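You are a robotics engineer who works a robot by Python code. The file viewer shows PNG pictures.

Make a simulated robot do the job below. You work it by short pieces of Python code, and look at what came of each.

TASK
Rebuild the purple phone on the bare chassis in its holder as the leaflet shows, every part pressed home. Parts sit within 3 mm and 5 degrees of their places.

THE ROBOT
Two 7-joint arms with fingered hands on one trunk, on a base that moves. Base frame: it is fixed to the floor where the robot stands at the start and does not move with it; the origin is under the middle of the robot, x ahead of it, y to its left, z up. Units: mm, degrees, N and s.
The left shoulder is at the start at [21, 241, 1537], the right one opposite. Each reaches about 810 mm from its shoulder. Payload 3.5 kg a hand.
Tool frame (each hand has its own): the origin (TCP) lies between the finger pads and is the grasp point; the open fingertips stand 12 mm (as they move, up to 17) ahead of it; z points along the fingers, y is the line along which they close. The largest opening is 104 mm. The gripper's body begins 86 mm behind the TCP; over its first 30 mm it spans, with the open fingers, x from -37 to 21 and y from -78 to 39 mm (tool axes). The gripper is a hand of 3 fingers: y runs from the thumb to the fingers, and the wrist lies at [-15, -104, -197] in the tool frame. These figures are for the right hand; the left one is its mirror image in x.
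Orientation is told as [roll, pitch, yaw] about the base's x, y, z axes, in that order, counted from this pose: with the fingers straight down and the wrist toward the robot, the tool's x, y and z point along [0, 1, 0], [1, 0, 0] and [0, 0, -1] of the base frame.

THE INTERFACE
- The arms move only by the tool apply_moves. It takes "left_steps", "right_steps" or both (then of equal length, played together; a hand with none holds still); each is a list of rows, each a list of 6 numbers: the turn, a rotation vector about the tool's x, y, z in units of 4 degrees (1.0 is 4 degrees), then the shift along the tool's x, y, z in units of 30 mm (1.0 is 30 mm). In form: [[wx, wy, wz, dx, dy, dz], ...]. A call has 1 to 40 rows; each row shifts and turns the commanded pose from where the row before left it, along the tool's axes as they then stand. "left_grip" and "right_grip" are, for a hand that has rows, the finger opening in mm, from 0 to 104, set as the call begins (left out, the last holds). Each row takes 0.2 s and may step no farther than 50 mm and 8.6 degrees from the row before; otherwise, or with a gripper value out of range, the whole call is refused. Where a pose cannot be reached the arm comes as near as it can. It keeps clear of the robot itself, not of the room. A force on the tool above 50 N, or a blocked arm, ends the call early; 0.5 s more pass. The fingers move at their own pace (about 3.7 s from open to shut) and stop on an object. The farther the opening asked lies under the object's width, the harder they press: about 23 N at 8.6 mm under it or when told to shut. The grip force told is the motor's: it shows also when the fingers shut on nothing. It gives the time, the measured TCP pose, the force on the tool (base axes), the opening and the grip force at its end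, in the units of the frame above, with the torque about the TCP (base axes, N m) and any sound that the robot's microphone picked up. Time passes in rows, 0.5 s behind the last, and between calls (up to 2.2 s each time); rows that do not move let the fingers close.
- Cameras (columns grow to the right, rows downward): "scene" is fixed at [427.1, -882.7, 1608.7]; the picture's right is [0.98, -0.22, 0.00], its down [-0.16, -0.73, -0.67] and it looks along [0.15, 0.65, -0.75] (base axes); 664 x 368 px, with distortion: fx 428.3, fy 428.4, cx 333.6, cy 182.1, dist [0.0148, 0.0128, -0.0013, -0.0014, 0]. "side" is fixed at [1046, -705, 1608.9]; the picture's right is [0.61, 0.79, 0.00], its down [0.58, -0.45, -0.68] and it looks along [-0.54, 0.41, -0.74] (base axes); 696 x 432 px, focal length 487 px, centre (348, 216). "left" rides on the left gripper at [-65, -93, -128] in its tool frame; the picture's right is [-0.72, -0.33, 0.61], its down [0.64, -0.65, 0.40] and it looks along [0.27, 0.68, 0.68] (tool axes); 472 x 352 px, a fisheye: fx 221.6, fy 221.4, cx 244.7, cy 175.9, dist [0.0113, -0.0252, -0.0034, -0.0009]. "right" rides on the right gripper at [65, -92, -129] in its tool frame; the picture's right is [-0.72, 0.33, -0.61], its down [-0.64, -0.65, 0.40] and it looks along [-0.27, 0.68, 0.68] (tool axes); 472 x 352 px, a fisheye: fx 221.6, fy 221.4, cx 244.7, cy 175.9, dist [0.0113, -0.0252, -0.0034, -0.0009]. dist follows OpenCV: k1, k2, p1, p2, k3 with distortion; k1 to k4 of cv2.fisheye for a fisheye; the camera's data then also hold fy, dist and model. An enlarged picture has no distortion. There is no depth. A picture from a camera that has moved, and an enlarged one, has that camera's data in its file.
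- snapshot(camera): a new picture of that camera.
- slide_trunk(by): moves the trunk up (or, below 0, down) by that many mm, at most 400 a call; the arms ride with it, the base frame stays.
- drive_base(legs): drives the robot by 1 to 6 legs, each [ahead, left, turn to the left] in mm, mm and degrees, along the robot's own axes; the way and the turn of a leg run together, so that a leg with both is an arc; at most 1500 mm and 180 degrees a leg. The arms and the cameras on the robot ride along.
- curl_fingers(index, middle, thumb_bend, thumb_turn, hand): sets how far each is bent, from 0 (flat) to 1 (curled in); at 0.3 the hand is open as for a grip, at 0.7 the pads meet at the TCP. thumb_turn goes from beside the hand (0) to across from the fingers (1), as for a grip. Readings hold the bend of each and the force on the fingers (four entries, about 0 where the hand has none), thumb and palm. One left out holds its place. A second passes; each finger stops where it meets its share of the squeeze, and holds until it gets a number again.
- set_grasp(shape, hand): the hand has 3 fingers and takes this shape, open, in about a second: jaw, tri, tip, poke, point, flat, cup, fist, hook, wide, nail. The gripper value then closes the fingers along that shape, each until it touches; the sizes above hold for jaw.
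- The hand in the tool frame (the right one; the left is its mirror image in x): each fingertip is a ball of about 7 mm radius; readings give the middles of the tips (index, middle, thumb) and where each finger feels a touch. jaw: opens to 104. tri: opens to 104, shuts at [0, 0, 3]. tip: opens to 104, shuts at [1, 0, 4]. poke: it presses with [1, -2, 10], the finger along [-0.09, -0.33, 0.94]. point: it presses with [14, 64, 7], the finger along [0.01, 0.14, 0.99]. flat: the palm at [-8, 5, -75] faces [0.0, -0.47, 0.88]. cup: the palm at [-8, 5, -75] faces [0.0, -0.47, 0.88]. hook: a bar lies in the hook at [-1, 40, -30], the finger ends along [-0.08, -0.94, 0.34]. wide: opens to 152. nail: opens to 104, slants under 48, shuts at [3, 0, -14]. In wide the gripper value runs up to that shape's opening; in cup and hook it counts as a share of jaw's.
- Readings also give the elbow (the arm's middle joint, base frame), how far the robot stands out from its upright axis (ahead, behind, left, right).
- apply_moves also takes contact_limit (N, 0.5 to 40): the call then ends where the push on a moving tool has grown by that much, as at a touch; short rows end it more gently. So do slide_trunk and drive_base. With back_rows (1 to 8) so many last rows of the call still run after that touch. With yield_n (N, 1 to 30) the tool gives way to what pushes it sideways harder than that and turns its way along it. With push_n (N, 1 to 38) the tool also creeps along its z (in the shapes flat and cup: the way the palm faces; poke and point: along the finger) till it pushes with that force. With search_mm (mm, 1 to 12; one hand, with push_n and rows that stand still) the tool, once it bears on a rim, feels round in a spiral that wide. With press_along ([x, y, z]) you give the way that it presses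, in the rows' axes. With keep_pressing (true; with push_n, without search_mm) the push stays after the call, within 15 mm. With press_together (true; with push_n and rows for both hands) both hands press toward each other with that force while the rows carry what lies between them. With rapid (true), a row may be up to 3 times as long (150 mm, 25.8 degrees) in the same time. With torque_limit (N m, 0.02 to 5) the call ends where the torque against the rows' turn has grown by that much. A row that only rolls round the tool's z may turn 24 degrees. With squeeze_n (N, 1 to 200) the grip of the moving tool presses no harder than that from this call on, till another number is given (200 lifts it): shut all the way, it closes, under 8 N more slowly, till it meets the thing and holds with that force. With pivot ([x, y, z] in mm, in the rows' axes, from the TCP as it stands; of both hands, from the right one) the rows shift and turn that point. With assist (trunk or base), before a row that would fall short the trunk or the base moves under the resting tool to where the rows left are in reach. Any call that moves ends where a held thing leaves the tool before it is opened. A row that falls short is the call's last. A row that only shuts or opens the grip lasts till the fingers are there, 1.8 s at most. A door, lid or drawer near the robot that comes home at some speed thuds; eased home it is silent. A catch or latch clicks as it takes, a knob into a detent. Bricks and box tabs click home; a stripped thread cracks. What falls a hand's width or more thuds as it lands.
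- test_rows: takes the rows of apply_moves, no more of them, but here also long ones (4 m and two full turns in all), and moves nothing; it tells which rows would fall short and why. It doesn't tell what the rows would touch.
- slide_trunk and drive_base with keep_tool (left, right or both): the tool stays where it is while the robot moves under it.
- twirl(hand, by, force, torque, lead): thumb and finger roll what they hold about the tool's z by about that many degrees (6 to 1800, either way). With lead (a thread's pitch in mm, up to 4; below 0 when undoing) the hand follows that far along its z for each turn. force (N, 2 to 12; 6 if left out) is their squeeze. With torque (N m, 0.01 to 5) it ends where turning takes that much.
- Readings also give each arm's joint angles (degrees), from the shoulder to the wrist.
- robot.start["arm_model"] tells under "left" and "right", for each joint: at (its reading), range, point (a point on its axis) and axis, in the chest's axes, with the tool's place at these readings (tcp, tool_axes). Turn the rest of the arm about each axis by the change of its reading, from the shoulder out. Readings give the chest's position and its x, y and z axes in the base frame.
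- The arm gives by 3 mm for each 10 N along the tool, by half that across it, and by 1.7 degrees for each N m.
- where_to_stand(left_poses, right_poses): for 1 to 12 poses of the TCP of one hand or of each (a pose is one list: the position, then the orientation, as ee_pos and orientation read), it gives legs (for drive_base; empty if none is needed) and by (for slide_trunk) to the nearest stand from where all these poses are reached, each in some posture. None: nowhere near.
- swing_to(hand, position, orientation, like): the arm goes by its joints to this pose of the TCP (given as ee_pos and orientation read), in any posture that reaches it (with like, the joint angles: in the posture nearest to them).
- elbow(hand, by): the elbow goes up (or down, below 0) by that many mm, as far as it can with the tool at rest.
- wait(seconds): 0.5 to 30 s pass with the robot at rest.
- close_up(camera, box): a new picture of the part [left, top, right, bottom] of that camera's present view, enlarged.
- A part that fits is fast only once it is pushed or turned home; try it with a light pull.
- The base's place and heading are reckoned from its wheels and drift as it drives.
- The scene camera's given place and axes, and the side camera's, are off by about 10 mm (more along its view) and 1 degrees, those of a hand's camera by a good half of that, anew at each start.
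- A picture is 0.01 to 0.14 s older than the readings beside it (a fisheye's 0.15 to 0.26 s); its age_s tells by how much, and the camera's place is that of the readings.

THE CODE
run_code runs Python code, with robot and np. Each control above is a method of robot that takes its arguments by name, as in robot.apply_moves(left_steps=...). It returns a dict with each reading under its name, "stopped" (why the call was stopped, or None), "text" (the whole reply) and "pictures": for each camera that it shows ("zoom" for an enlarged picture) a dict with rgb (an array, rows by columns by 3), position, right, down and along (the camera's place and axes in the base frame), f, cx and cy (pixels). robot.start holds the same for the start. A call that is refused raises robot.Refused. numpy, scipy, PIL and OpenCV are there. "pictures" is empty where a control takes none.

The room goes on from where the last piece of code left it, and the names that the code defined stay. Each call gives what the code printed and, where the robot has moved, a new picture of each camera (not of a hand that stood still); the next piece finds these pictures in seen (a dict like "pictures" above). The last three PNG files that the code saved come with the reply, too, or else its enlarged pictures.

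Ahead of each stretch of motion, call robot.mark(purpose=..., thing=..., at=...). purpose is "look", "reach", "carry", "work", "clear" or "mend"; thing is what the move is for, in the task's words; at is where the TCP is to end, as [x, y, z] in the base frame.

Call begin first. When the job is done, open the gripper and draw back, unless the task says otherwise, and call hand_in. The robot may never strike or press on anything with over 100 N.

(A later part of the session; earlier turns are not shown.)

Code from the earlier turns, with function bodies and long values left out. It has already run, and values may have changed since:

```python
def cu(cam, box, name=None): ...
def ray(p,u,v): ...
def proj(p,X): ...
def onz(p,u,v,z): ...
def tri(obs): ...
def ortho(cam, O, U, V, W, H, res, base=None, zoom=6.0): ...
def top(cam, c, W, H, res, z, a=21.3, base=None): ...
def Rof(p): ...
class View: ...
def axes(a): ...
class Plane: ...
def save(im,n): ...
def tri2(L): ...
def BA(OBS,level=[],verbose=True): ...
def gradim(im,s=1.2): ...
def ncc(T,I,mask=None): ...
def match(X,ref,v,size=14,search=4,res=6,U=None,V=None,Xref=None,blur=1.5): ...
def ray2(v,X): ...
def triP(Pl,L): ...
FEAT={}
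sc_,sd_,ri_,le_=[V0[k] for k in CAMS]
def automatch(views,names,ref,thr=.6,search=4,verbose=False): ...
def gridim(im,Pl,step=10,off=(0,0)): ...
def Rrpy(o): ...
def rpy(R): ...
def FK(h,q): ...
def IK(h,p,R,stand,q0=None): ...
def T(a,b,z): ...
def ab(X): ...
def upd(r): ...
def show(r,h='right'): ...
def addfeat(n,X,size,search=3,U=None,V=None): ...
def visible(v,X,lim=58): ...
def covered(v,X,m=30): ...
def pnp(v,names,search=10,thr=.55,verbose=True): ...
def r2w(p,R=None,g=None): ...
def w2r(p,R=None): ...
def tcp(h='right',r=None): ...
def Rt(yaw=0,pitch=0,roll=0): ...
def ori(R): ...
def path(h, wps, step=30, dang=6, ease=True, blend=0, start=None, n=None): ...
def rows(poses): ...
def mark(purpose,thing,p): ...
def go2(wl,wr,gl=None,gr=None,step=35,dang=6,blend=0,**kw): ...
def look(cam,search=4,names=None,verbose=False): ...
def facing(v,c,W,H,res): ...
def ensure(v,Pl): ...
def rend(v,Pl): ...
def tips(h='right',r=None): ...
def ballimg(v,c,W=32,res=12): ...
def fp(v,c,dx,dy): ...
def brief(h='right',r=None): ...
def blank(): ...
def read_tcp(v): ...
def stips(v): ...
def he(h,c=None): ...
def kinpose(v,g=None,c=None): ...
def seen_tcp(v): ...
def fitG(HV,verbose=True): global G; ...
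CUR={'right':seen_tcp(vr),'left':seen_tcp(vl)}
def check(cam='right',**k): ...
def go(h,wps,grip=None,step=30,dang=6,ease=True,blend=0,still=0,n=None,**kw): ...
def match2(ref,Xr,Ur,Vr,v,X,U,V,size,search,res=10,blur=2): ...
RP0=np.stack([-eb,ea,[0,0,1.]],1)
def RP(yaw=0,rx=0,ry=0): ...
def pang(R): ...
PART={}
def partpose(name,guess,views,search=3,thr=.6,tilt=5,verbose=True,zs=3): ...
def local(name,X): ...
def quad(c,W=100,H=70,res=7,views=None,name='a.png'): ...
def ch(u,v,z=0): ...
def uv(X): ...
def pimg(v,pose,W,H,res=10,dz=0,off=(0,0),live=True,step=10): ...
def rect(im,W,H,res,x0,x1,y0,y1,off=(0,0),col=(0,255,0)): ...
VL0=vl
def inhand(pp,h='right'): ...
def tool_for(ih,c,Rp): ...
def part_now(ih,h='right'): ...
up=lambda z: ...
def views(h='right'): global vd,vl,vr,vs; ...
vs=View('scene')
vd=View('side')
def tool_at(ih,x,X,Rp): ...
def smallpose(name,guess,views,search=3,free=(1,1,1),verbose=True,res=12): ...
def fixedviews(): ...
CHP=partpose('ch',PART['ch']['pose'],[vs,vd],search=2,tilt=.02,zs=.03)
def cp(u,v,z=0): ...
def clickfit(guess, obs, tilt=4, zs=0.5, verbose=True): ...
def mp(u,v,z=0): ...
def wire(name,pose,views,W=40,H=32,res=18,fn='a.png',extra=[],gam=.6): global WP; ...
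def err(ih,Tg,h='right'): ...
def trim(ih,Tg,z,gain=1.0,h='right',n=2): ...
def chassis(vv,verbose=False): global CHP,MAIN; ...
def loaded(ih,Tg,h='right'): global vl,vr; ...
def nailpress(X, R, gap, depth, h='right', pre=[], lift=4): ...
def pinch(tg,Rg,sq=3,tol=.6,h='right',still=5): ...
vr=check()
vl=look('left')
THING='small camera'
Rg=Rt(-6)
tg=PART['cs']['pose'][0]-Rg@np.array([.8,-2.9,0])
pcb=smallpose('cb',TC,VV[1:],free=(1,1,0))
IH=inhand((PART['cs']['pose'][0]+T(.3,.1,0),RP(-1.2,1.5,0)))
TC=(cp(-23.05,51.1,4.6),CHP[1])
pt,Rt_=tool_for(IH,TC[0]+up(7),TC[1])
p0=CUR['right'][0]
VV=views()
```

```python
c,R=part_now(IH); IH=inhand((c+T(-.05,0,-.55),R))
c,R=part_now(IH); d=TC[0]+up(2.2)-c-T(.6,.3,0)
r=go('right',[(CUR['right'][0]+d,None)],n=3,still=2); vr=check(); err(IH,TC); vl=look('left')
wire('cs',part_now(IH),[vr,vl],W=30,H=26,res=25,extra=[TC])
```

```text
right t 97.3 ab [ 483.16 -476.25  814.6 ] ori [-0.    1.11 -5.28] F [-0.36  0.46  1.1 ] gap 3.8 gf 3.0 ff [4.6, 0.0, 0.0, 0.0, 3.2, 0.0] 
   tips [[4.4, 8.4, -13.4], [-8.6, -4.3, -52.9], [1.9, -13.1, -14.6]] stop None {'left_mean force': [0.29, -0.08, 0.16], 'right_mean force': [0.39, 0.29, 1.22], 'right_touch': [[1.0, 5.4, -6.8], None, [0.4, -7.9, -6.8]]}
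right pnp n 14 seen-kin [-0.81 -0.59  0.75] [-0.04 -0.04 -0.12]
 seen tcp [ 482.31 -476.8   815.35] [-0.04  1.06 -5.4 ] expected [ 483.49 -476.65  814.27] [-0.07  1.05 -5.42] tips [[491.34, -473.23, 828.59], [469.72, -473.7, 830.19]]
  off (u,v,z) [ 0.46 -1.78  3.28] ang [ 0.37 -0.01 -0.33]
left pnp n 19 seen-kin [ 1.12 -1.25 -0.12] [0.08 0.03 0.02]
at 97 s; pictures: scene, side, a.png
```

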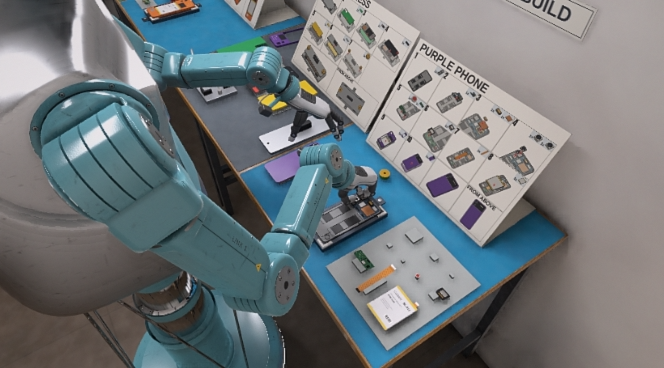

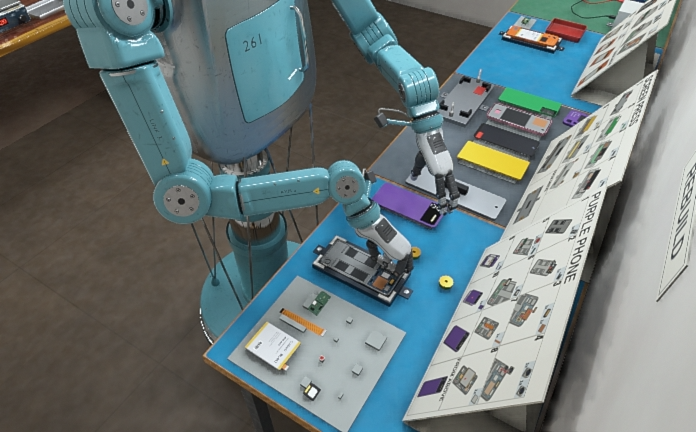

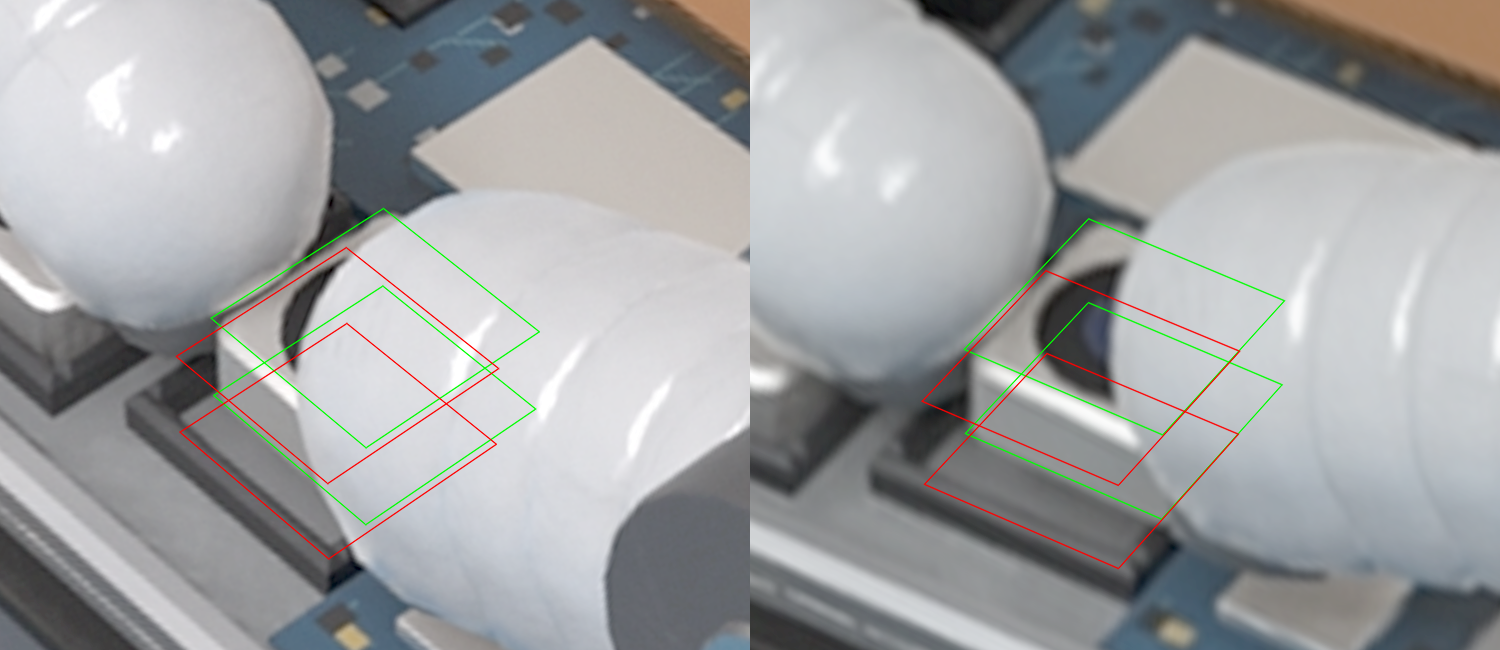

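```python
r=go('right',[(CUR['right'][0]+T(1.6,.4,.5),None)],n=2,still=2); vr=check(); err(IH,TC); vl=look('left')
wire('cs',part_now(IH),[vr,vl],W=30,H=26,res=25,extra=[TC])
```

```text
right t 98.2 ab [ 483.89 -475.46  815.4 ] ori [-0.    1.11 -5.28] F [0.89 0.62 0.1 ] gap 3.8 gf 3.4 ff [3.5, 0.0, 0.0, 0.1, 3.2, 0.1] 
   tips [[4.4, 8.4, -13.4], [-8.6, -4.3, -52.9], [1.9, -13.1, -14.6]] stop None {'left_mean force': [0.22, 0.06, -0.07], 'right_mean force': [-0.37, -0.02, 0.53], 'right_touch': [[0.3, 2.9, -7.0], None, [-0.4, -7.8, -7.2]]}
right pnp n 14 seen-kin [-0.27 -0.99 -0.02] [-0.04 -0.02 -0.12]
 seen tcp [ 483.57 -476.41  815.39] [-0.04  1.09 -5.4 ] expected [ 483.91 -476.4   815.85] [-0.04  1.06 -5.4 ] tips [[492.6, -472.83, 828.62], [470.98, -473.3, 830.23]]
  off (u,v,z) [ 0.06 -0.52  3.32] ang [ 0.35 -0.01 -0.34]
left pnp n 19 seen-kin [ 1.14 -1.31 -0.15] [0.08 0.04 0.02]
at 98 s; pictures: scene, side, a.png
```

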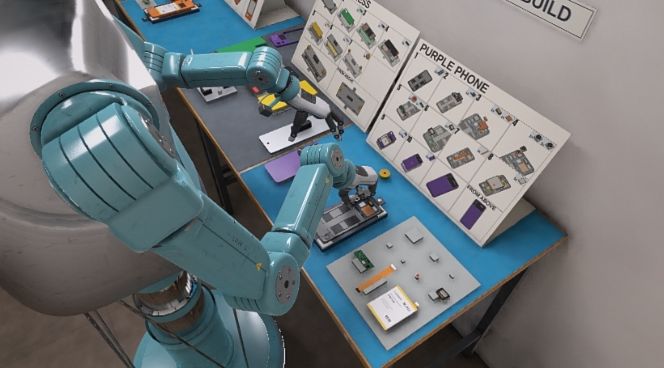

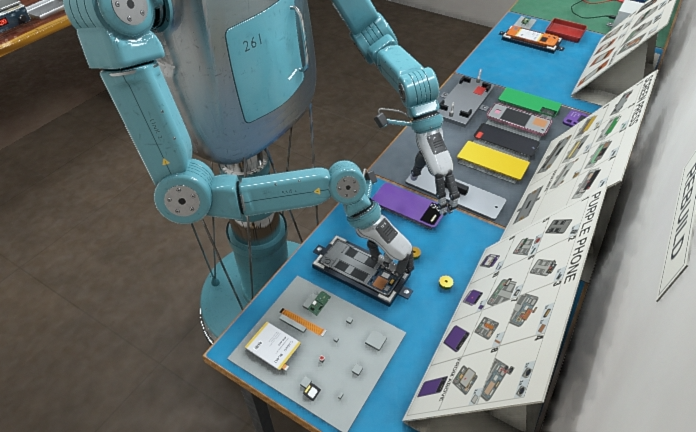

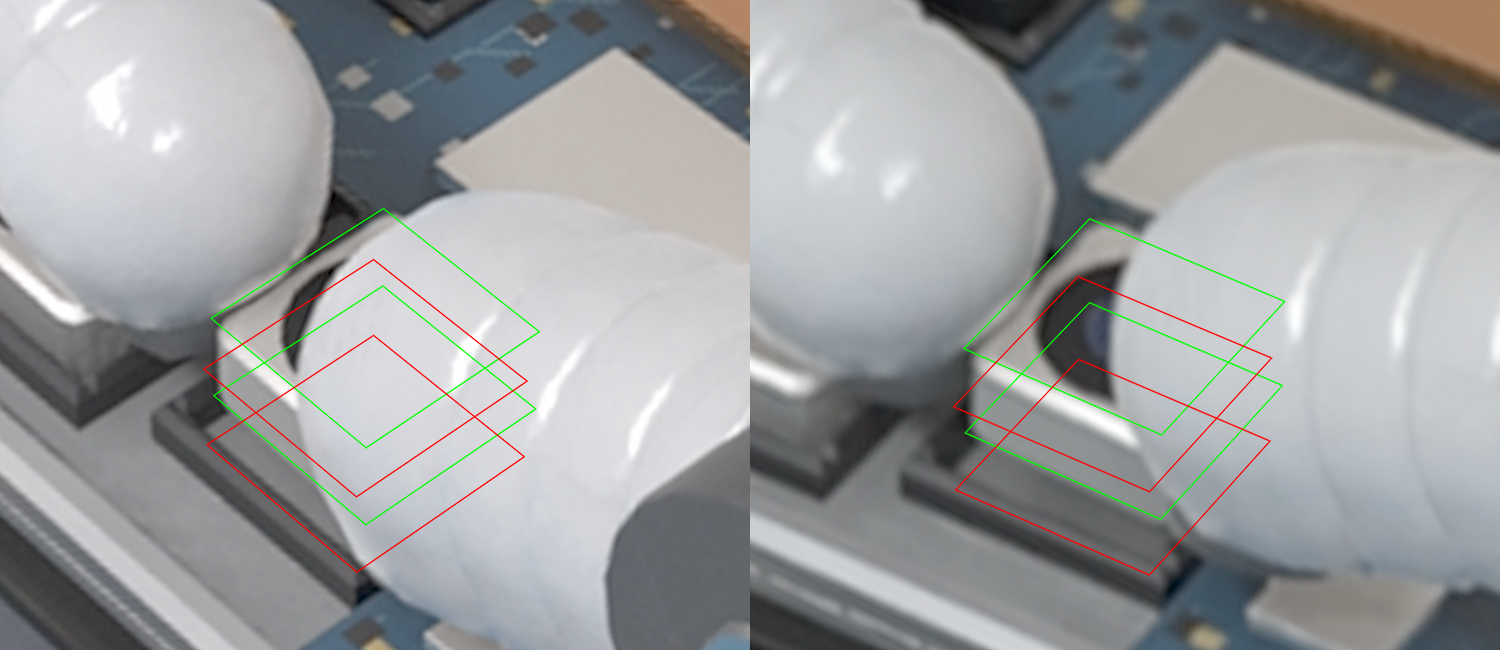

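```python
r=go('right',[(CUR['right'][0]+T(.55,0,-.2),None)],n=1,still=1); vr=check(); err(IH,TC)
if np.linalg.norm((part_now(IH)[0]-TC[0])[:2])<.55:
    r=go('right',[],grip=18,still=2)
    vr=check(); vl=look('left')
    pc=smallpose('cs',(TC[0]+up(1.5),TC[1]),[vr,vl],free=(1,1,0)); print(RP0.T@(pc[0]-TC[0]))
    wire('cs',pc,[vr,vl],W=30,H=26,res=25,extra=[TC])
```

```text
right t 98.7 ab [ 484.9  -476.16  816.3 ] ori [-0.    1.11 -5.28] F [0.5  0.45 0.5 ] gap 3.8 gf 3.0 ff [3.2, 0.0, 0.0, 0.0, 3.0, 0.0] 
   tips [[4.4, 8.4, -13.4], [-8.6, -4.3, -52.9], [1.9, -13.1, -14.6]] stop None {'right_touch': [[-0.2, 3.2, -6.4], None, [0.4, -7.4, -7.0]]}
right pnp n 14 seen-kin [-1.23 -0.27 -0.87] [-0.03 -0.02 -0.11]
 seen tcp [ 483.63 -476.39  815.43] [-0.03  1.08 -5.39] expected [ 484.12 -476.41  815.19] [-0.04  1.09 -5.4 ] tips [[492.66, -472.82, 828.67], [471.05, -473.29, 830.28]]
  off (u,v,z) [ 0.05 -0.45  3.36] ang [ 0.35 -0.   -0.33]
right t 100.3 ab [ 484.93 -476.38  816.2 ] ori [-0.    1.11 -5.28] F [ 0.06 -0.67  0.3 ] gap 17.9 gf 0.1 ff [0.1, 0.1, 0.0, 0.0, 0.1, 0.0] 
   tips [[3.1, 15.8, -15.0], [-9.6, -4.0, -46.8], [2.5, -16.8, -15.4]] stop None {'left_mean force': [-0.06, -0.04, -0.11], 'right_mean force': [-0.01, -0.08, 0.05]}
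right pnp n 15 seen-kin [-0.4  -0.63 -0.84] [-0.03 -0.03 -0.12]
 seen tcp [ 484.49 -476.98  815.37] [-0.03  1.08 -5.4 ] expected [ 483.63 -476.39  815.43] [-0.03  1.08 -5.39] tips [[500.79, -475.39, 830.07], [468.29, -472.93, 831.08]]
left pnp n 19 seen-kin [ 1.21 -1.3  -0.18] [0.08 0.05 0.01]
  right 0.59  left 0.78 -> cs ab [ 482.25 -475.81  821.58] uv [-22.7   51.65   6.03] angles [-1.19 -0.72 -0.24] score 0.69
[-0.08  0.13  1.38]
at 100 s; pictures: scene, right, side, a.png
```

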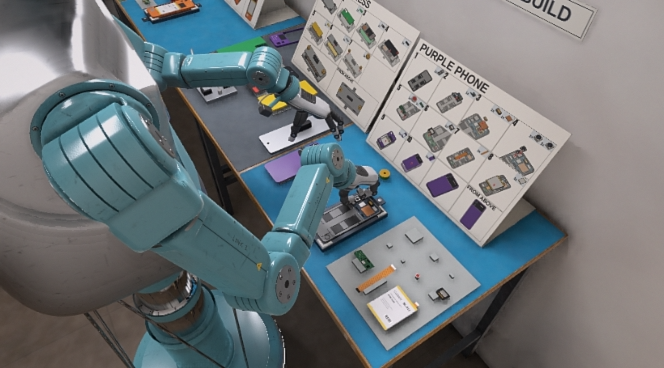

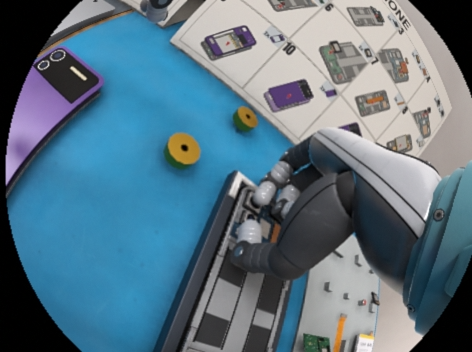

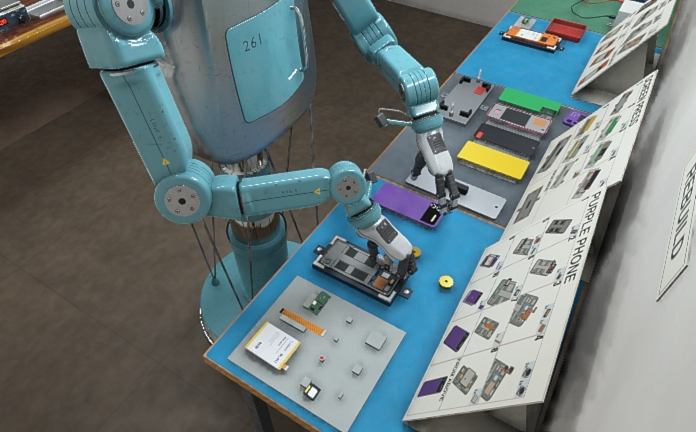

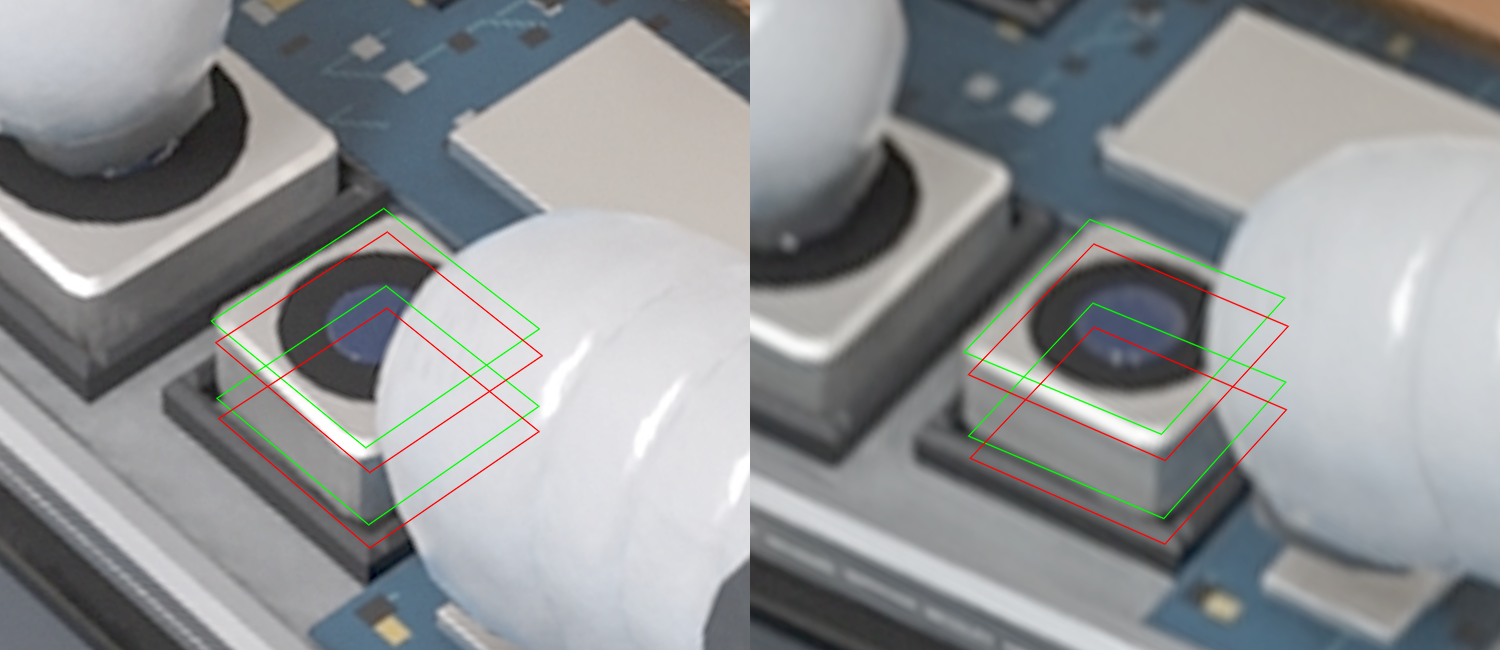

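```python
def nailpress(X,R,gap,depth,h='right',pre=[],lift=4,oy=8.5):
    off=np.array([3.8 if h=='right' else -3.8,gap/2+oy,-5.8]); pt=X-R@off
    mark('work',THING,pt)
    r=go(h,pre+[(pt+up(lift),R),(pt+up(1.5),R)],grip=gap,step=9,dang=3,blend=2)
    r=go(h,[(pt-up(depth),R)],n=4,still=1)
    return r
p0=CUR['right'][0]
r=nailpress(pc[0],Rt(-5,1.5),18,5,pre=[(p0+up(5),None)])
vr=look('right'); vl=look('left')
wire('cs',TC,[vr,vl],W=30,H=26,res=25)
```

```text
right t 101.7 ab [ 464.49 -477.86  818.81] ori [-0.2   1.91 -4.78] F [-0.19  0.61  0.5 ] gap 18.1 gf 0.1 ff [0.1, 0.0, 0.0, 0.0, 0.0, 0.0] 
   tips [[3.1, 15.8, -15.0], [-8.3, -3.7, -47.0], [2.5, -16.8, -15.4]] stop None {}
right t 103.0 ab [ 465.72 -477.15  814.51] ori [-0.2   1.51 -4.78] F [-0.97  0.27  4.4 ] gap 18.2 gf 0.2 ff [4.4, 0.0, 0.1, 0.0, 0.1, 0.0] 
   tips [[3.1, 15.8, -15.0], [-8.3, -3.7, -47.0], [2.5, -16.8, -15.4]] stop None {'right_touch': [[4.9, 18.7, -7.8], None, None], 'heard': 'snap'}
right pnp n 19 seen-kin [ 0.02 -0.51 -0.81] [ 0.08 -0.01 -0.14]
left pnp n 20 seen-kin [ 1.19 -1.31 -0.05] [-0.    0.09  0.01]
at 103 s; pictures: scene, right, side, a.png
```

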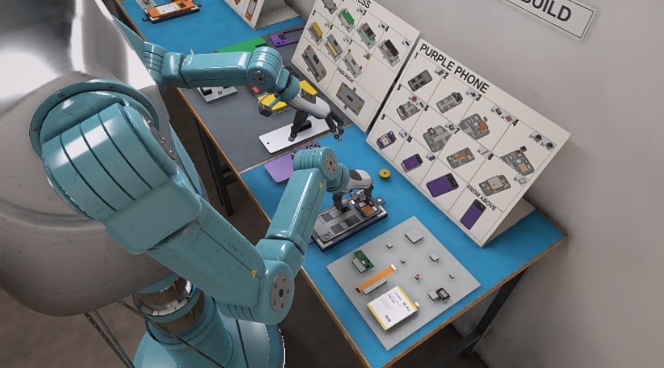

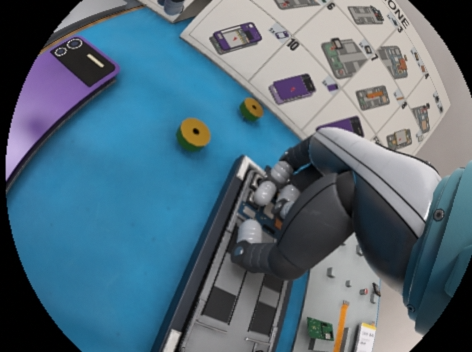

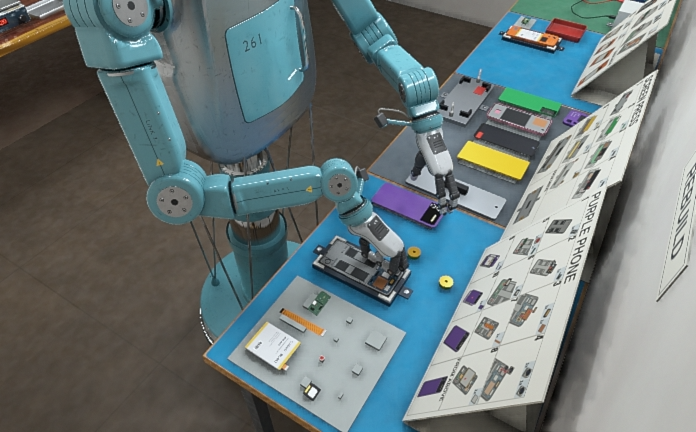

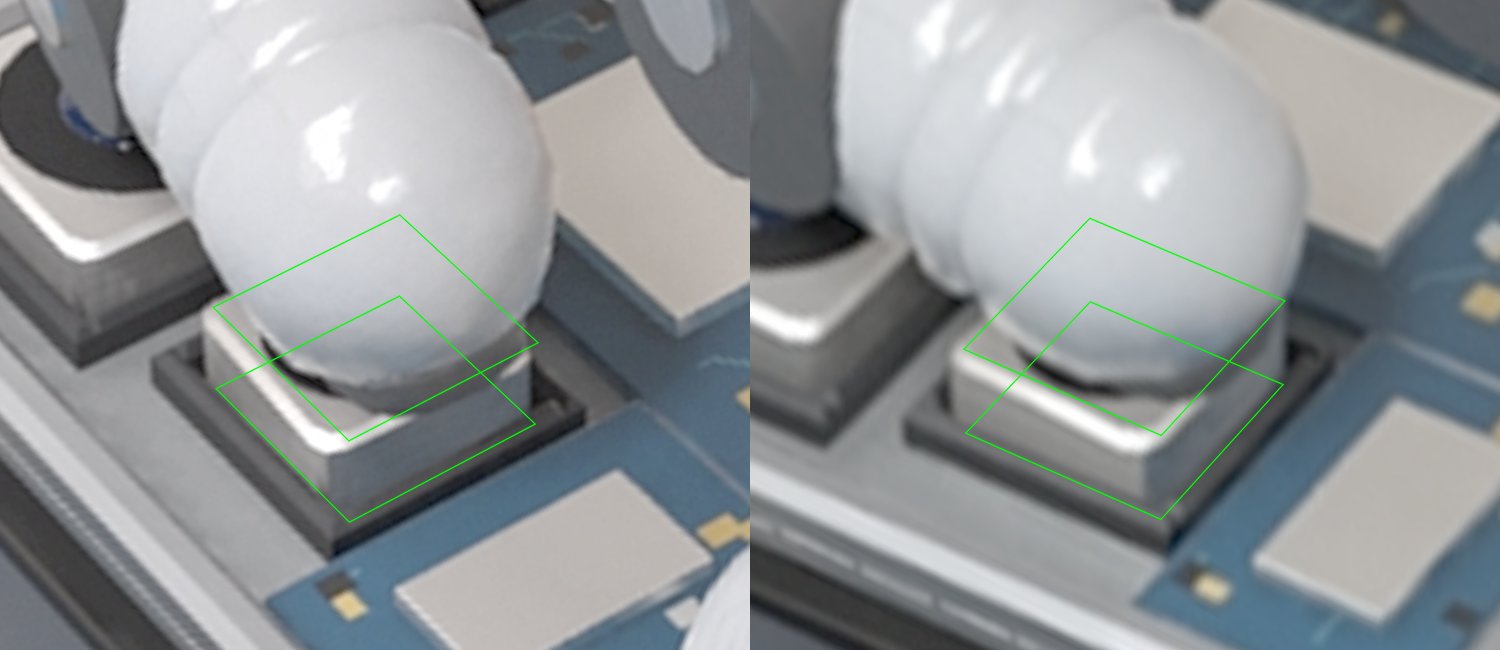

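```python
FEAT.pop('f_mot')
THING='vibration motor'
p0=CUR['right'][0]
Rg=Rt(-3); tg=PART['mot']['pose'][0]-Rg@np.array([2.2,-2.7,0]); tg[2]=804.3
mark('reach',THING,tg)
r=go('right',[(p0+up(19),None),(tg+T(0,14,22),Rg),(tg+T(-.8,.8,9),Rg)],step=32,blend=12,still=2)
VV=views(); chassis([vs,vd,vl])
pcs=smallpose('cs',TC,VV[1:],free=(1,1,0)); print(CHP[1].T@(pcs[0]-CHP[0]))
save(np.hstack([pimg(v,(cp(0,54.9,4.6),CHP[1]),80,56) for v in (vs,vd)]),'b.png')
wire('mot',PART['mot']['pose'],VV[:2],W=50,H=44,res=15)
```

```text
right t 106.1 ab [ 475.81 -710.11  814.82] ori [ 0.2   0.31 -2.78] F [-0.37  0.15  0.4 ] gap 18.2 gf 0.1 ff [0.0, 0.0, 0.0, 0.0, 0.1, 0.0] 
   tips [[1.3, 16.9, -13.1], [-8.3, -3.7, -47.0], [2.5, -16.8, -15.4]] stop None {'left_mean force': [-0.23, -0.09, -0.01], 'right_mean force': [-0.28, 0.19, 0.14]}
right pnp n 9 seen-kin [ 0.06  0.54 -0.61] [ 0.07 -0.08  0.01]
 seen tcp [ 475.89 -709.55  814.15] [ 0.27  0.23 -2.76] expected [ 473.95 -710.2   813.3 ] [ 0.  0. -3.] tips [[492.89, -709.13, 827.19], [459.29, -706.32, 829.63]]
left pnp n 21 seen-kin [ 1.17 -1.24 -0.06] [0.08 0.08 0.01]
chassis [-0.16  0.4   0.08] [-0.02 -0.01 -0.11]
  left 0.96  scene 0.96  side 0.95 -> cs ab [ 482.15 -475.51  820.3 ] uv [-23.    51.54   4.75] angles [-0.13 -0.67 -0.25] score 0.95
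[-22.94  51.1    4.7 ]
at 106 s; pictures: scene, right, side, b.png, a.png
```

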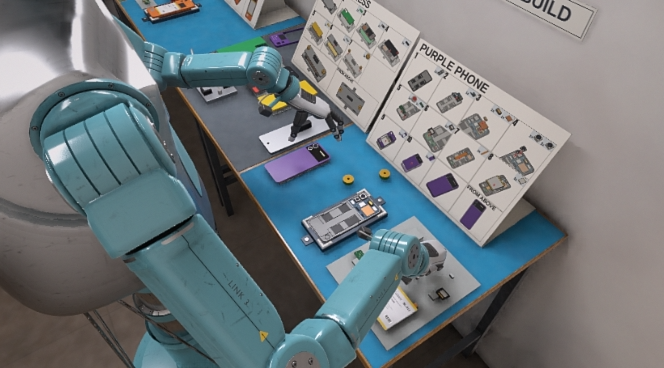

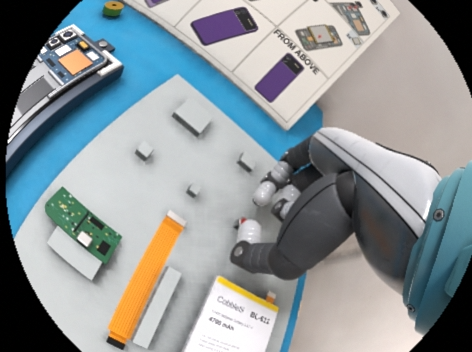

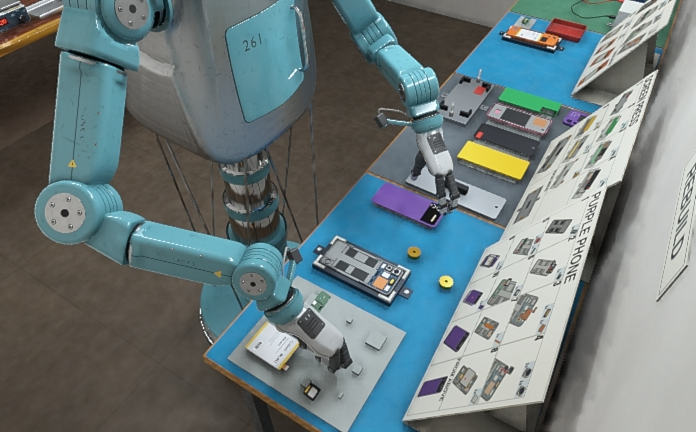

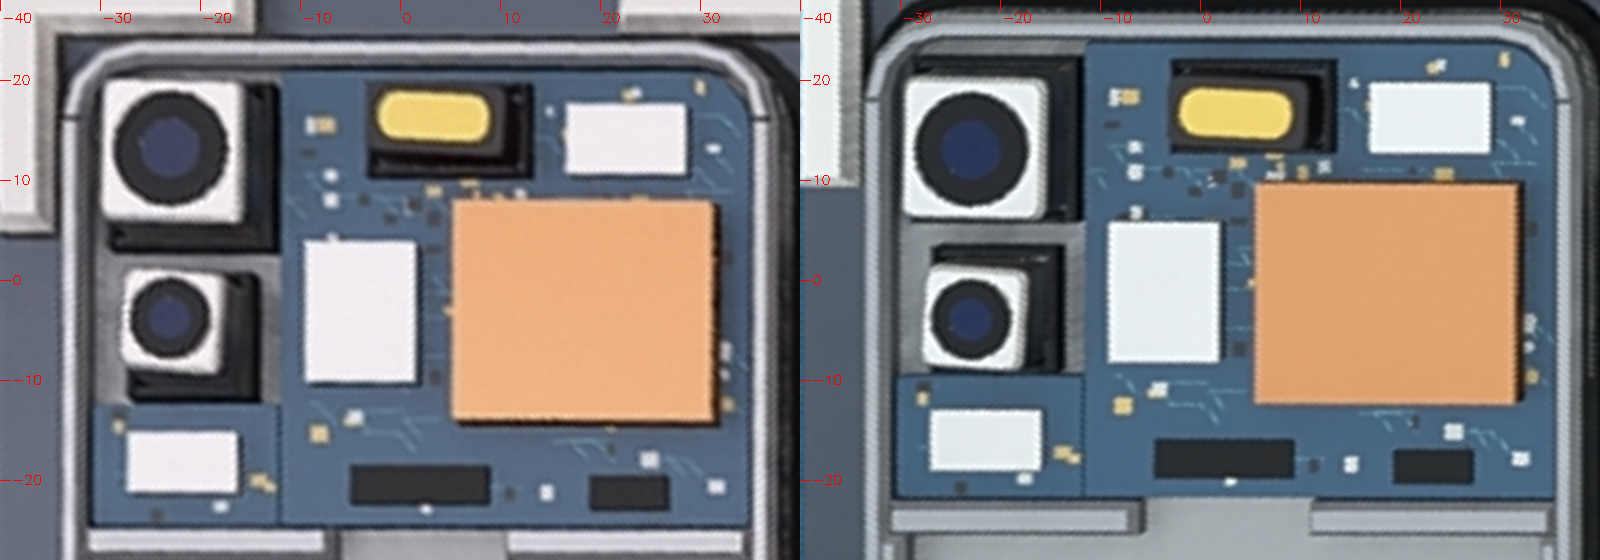

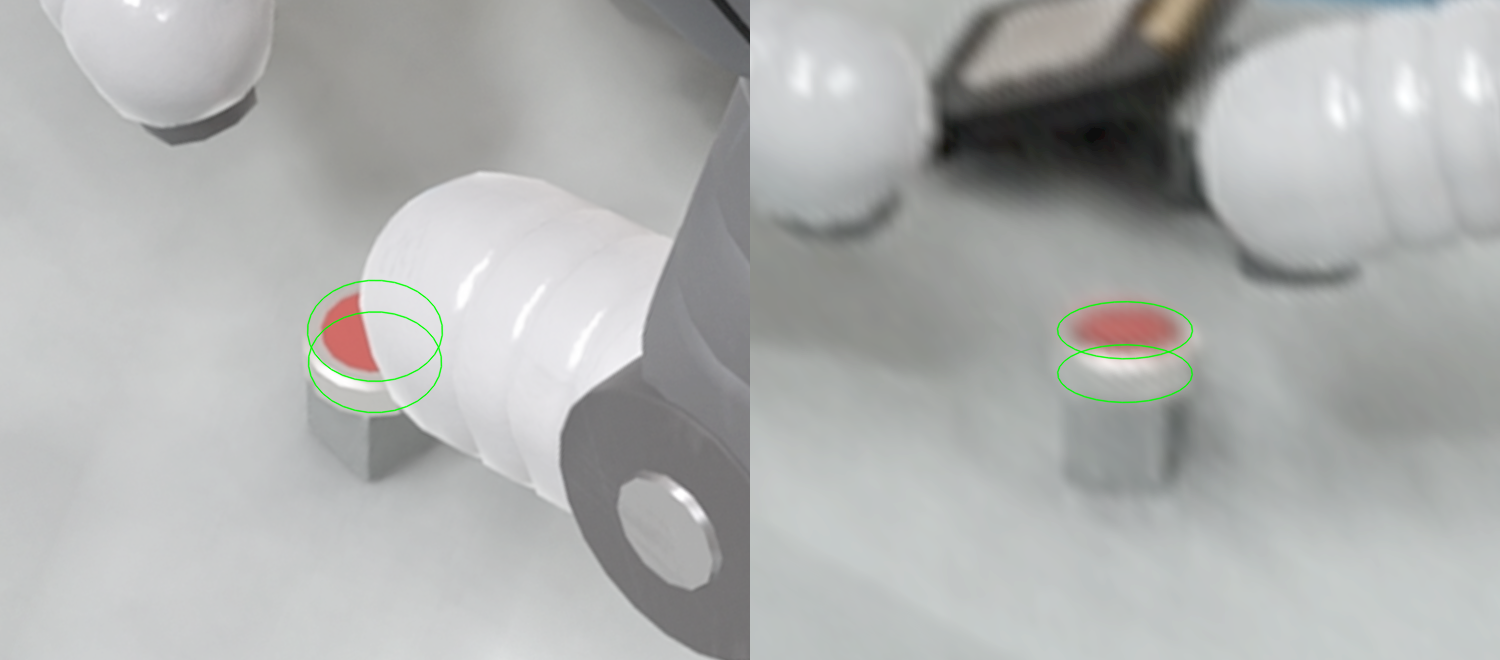

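```python
tg[2]=804.1
pinch(tg,Rg)
VV=views()
wire('mot',PART['mot']['pose'],VV[:2],W=30,H=26,res=25)
im=[rect(pimg(v,(ch(26.1,-66.1,0),RP(0)),24,24,res=25,live=False,step=5),24,24,25,-6,6,-6,6) for v in (sc_,sd_,VL0)]; save(np.hstack(im),'b.png')
```

```text
right t 107.1 ab [ 473.77 -710.41  803.82] ori [-0.4   0.21 -2.68] F [-0.38 -0.71  0.1 ] gap 18.2 gf 0.1 ff [0.0, 0.0, 0.0, 0.1, 0.0, 0.0] 
   tips [[1.3, 16.9, -13.1], [-8.3, -3.7, -47.0], [2.5, -16.8, -15.4]] stop None {}
right pnp n 9 seen-kin [ 0.55 -0.15  0.31] [-0.06 -0.16 -0.09]
 seen tcp [ 474.32 -710.54  804.09] [-0.45  0.05 -2.77] expected [ 474.75 -711.    804.1 ] [ 0.  0. -3.] tips [[491.28, -709.95, 817.17], [457.68, -707.11, 819.49]]
right t 108.9 ab [ 472.67 -709.35  804.72] ori [-0.4   0.21 -2.68] F [ 1.   -0.18  1.6 ] gap 4.1 gf 3.3 ff [3.5, 0.0, 0.0, 0.0, 4.2, 0.0] 
   tips [[4.0, 7.2, -12.4], [-8.0, -4.4, -52.3], [3.2, -12.8, -15.4]] stop None {'left_mean force': [0.03, 0.1, -0.16], 'right_mean force': [-0.04, 0.01, 0.59], 'right_touch': [[2.6, 2.1, -8.3], None, [1.7, -8.2, -8.3]]}
right pnp n 9 seen-kin [ 1.26 -1.99 -0.92] [-0.11 -0.18 -0.11]
 seen tcp [ 473.93 -711.33  803.79] [-0.5   0.03 -2.79] expected [ 474.32 -710.54  804.09] [-0.45  0.05 -2.77] tips [[481.32, -707.57, 816.15], [461.31, -707.37, 819.16]]
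left pnp n 21 seen-kin [ 1.19 -1.26 -0.04] [0.08 0.07 0.  ]
at 109 s; pictures: scene, right, side, a.png, b.png
```

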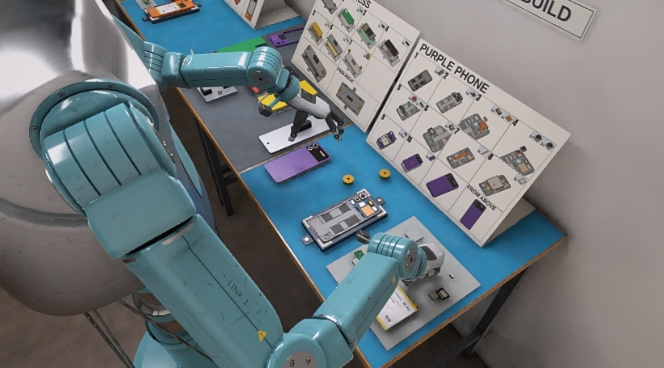

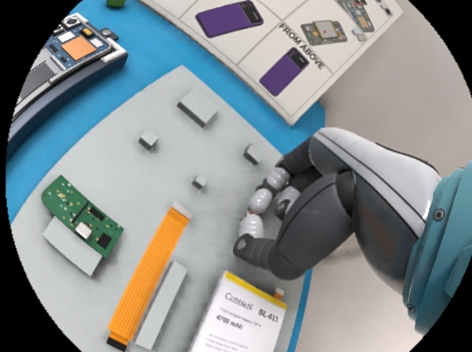

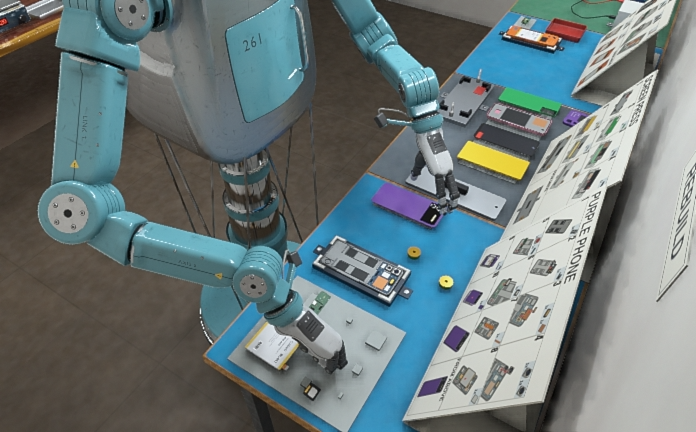

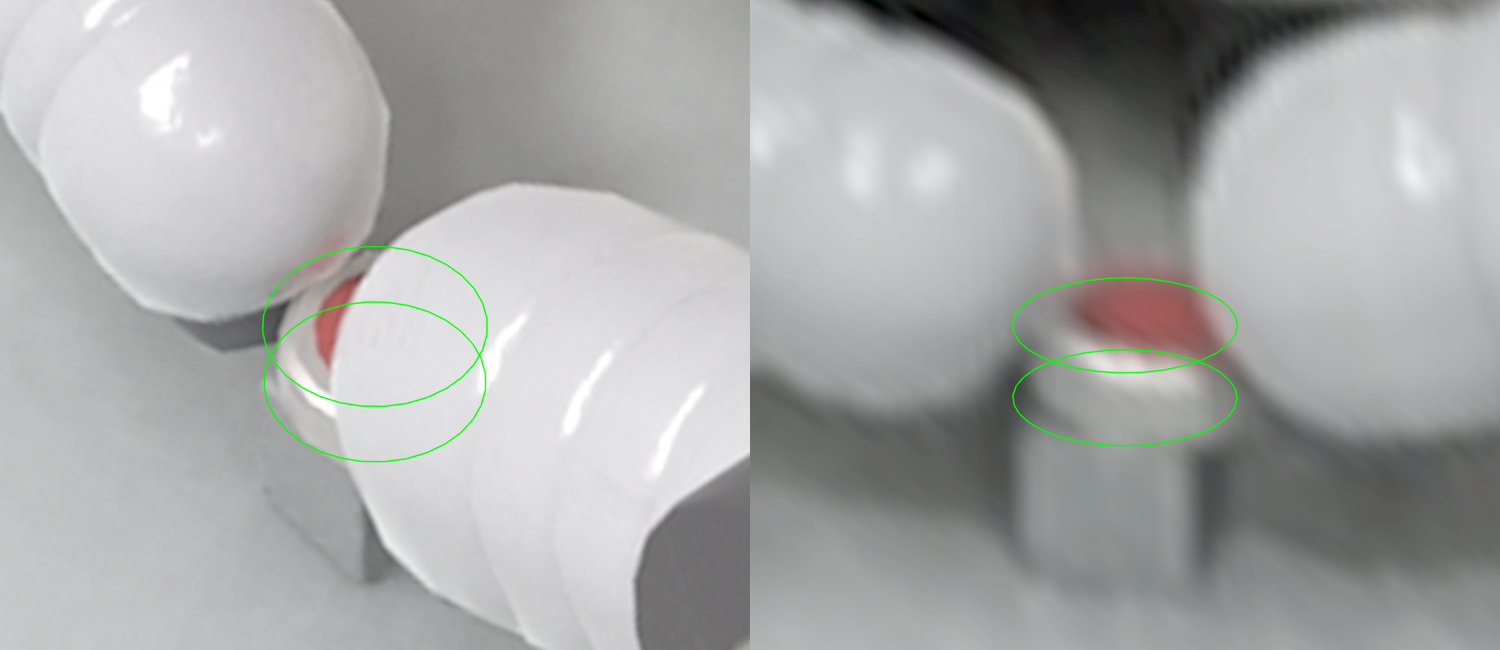

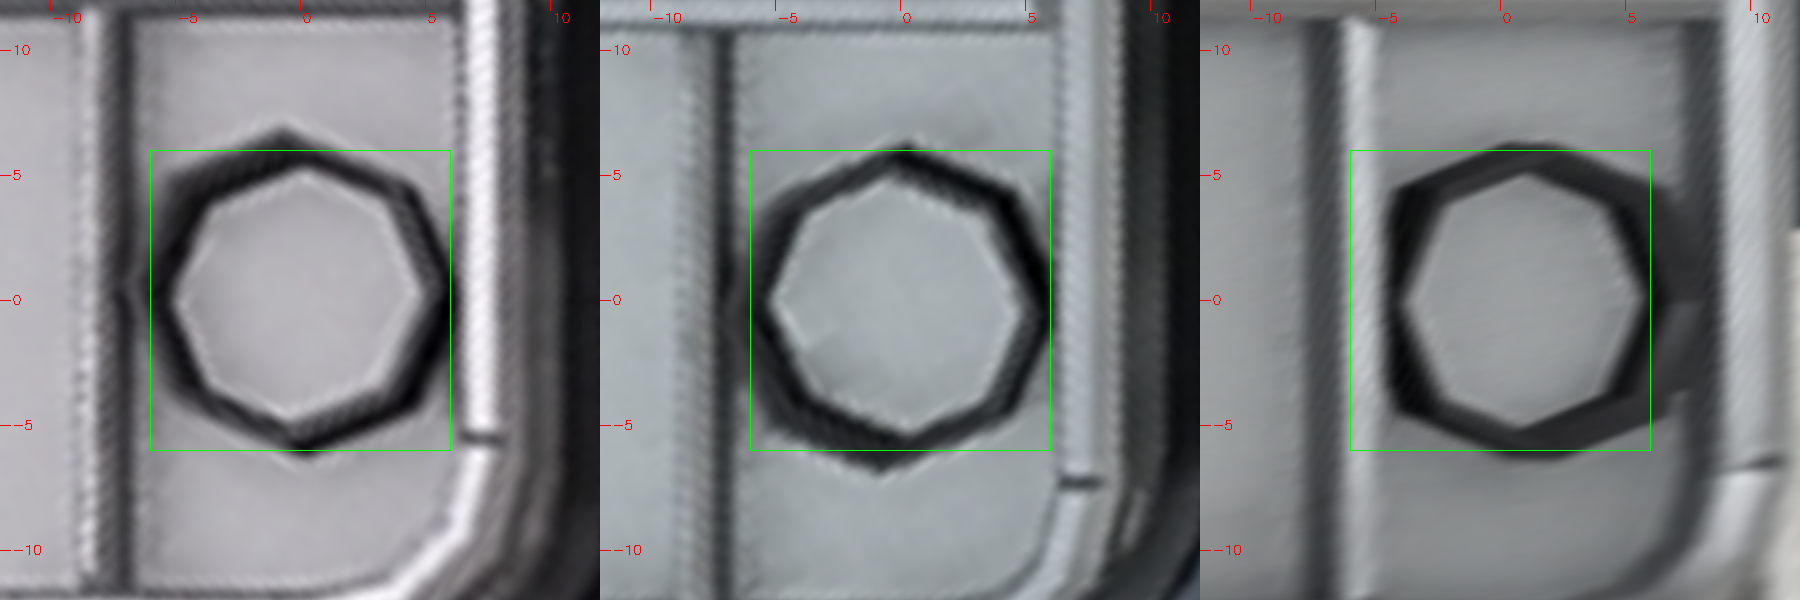

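```python
IH=inhand((PART['mot']['pose'][0]+T(-1.1,-.3,.2),RP(0,4,0)))
TC=(cp(26.3,-66.1,3.2),CHP[1])
pt,Rt_=tool_for(IH,TC[0]+up(7),TC[1]); print(ab(pt),ori(Rt_))
mark('carry',THING,pt-up(5))
p0=CUR['right'][0]
r=go('right',[(p0+up(22),None),(pt+T(7,-14,9),Rt_),(pt+T(.8,.5,0),Rt_)],step=27,blend=12,still=2)
VV=views(); err(IH,TC); print([m[0] for m in vr.M])
wire('mot',part_now(IH),VV[:2],W=30,H=26,res=25)
```

```text
[ 367.05 -526.89  816.48] [-0.71  4.05 -2.91]
right t 112.2 ab [ 369.58 -524.02  818.03] ori [-0.5   4.31 -3.08] F [0.98 0.05 0.1 ] gap 4.0 gf 2.9 ff [2.9, 0.0, 0.0, 0.1, 3.2, 0.0] 
   tips [[4.0, 7.2, -12.4], [-8.0, -4.4, -52.3], [3.2, -12.8, -15.4]] stop None {'left_mean force': [-0.05, 0.19, -0.16], 'right_mean force': [0.03, 0.24, 0.22], 'right_touch': [[2.1, 2.0, -8.0], None, [1.9, -8.1, -7.5]]}
right pnp n 24 seen-kin [-0.2  -1.72 -0.73] [-0.02 -0.11 -0.  ]
 seen tcp [ 369.4  -525.74  817.27] [-0.52  4.2  -3.08] expected [ 367.85 -526.39  816.48] [-0.71  4.05 -2.91] tips [[377.7, -522.07, 829.07], [357.96, -521.78, 833.53]]
left pnp n 21 seen-kin [ 1.08 -1.24 -0.04] [0.08 0.07 0.  ]
  off (u,v,z) [-1.12  2.38  7.8 ] ang [-0.17  0.19 -0.29]
['flash', 'nut2', 'nut1', 'L0_0', 'L1_-1', 'L1_0', 'L2_-1', 'L2_0', 'Lfa', 'bl', 'mah', 'bar', 'mTL', 'mBR', 'd2', 'La', 'Lb', 'Lc', 'Ld', 'Le', 'Lf', 'Lg', 'Lh', 'Li']
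at 112 s; pictures: scene, right, side, a.png
```

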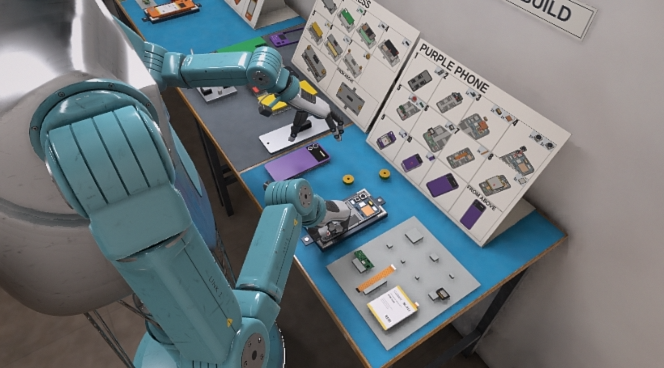

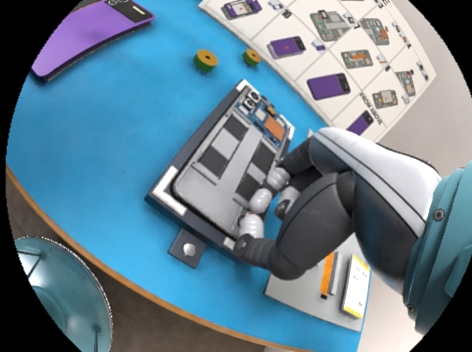

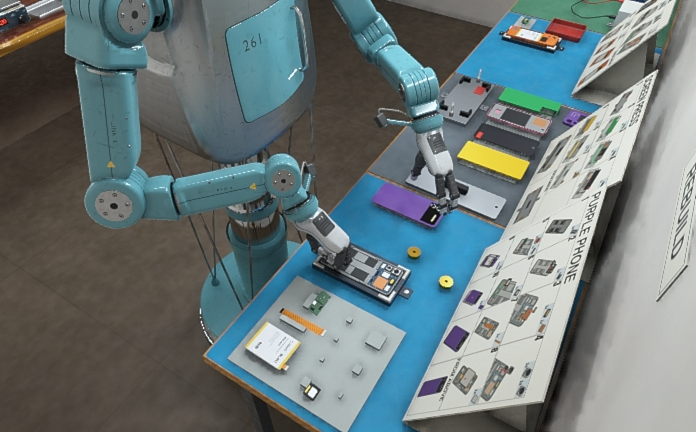

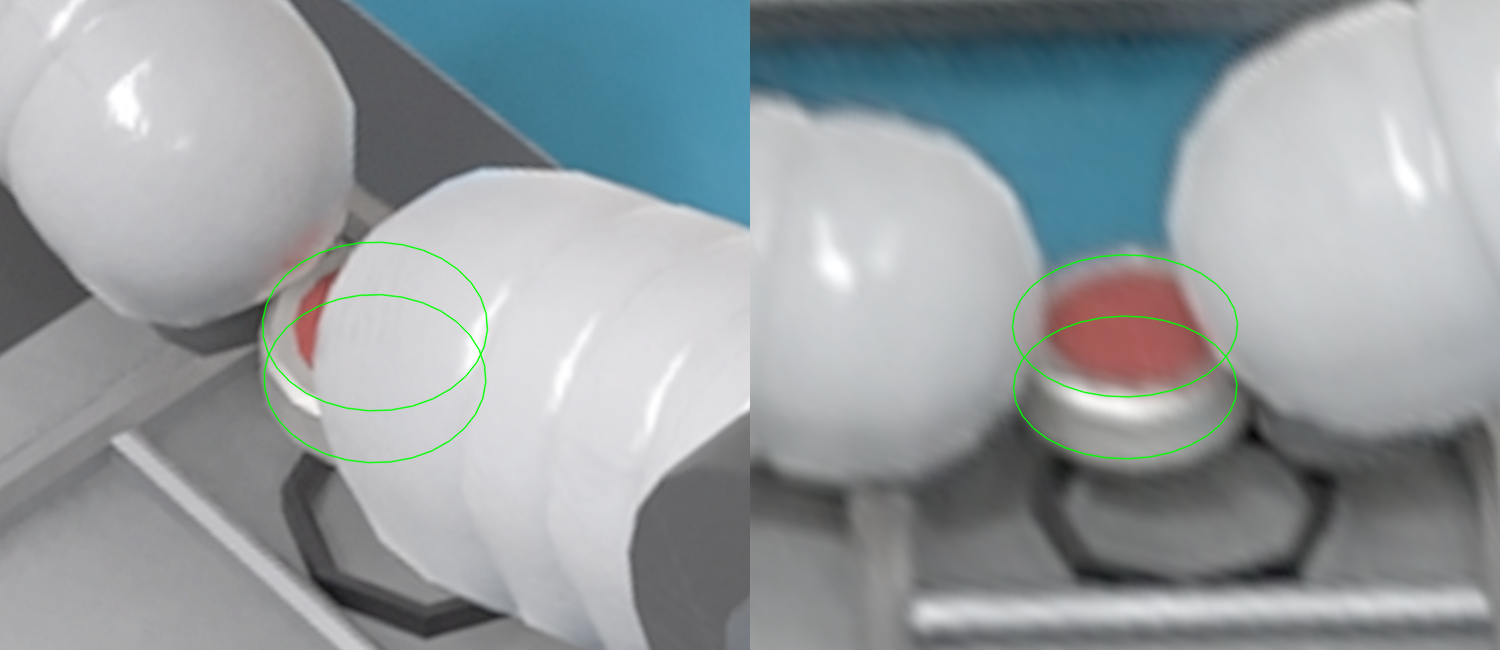

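```python
c,R=part_now(IH); IH=inhand((c+T(-.38,.1,0),R))
vr=trim(IH,TC,2.4,.85,n=3); vl=look('left')
wire('mot',part_now(IH),[vr,vl],W=30,H=26,res=25,extra=[TC])
```

```text
right t 113.3 ab [ 368.08 -526.02  813.53] ori [-0.5   4.21 -3.08] F [0.67 0.06 2.5 ] gap 3.9 gf 2.4 ff [6.2, 0.1, 0.0, 0.0, 4.2, 0.0] 
   tips [[3.8, 7.0, -13.9], [-8.0, -4.4, -52.3], [3.2, -12.8, -15.4]] stop None {'left_mean force': [0.15, -0.16, -0.38], 'right_mean force': [0.09, -0.17, 1.69], 'right_touch': [[4.2, 5.9, -7.7], None, [2.3, -8.0, -8.0]]}
right pnp n 23 seen-kin [-0.64 -0.84 -0.85] [ 0.04 -0.04  0.  ]
 seen tcp [ 367.44 -526.85  812.64] [-0.46  4.18 -3.07] expected [ 367.7  -526.78  811.86] [-0.52  4.2  -3.08] tips [[375.63, -523.37, 825.97], [355.99, -522.9, 828.91]]
  off (u,v,z) [-0.11  0.04  3.18] ang [-0.14  0.24 -0.29]
left pnp n 21 seen-kin [ 1.13 -1.22 -0.05] [0.08 0.07 0.01]
at 113 s; pictures: scene, right, side, a.png
```

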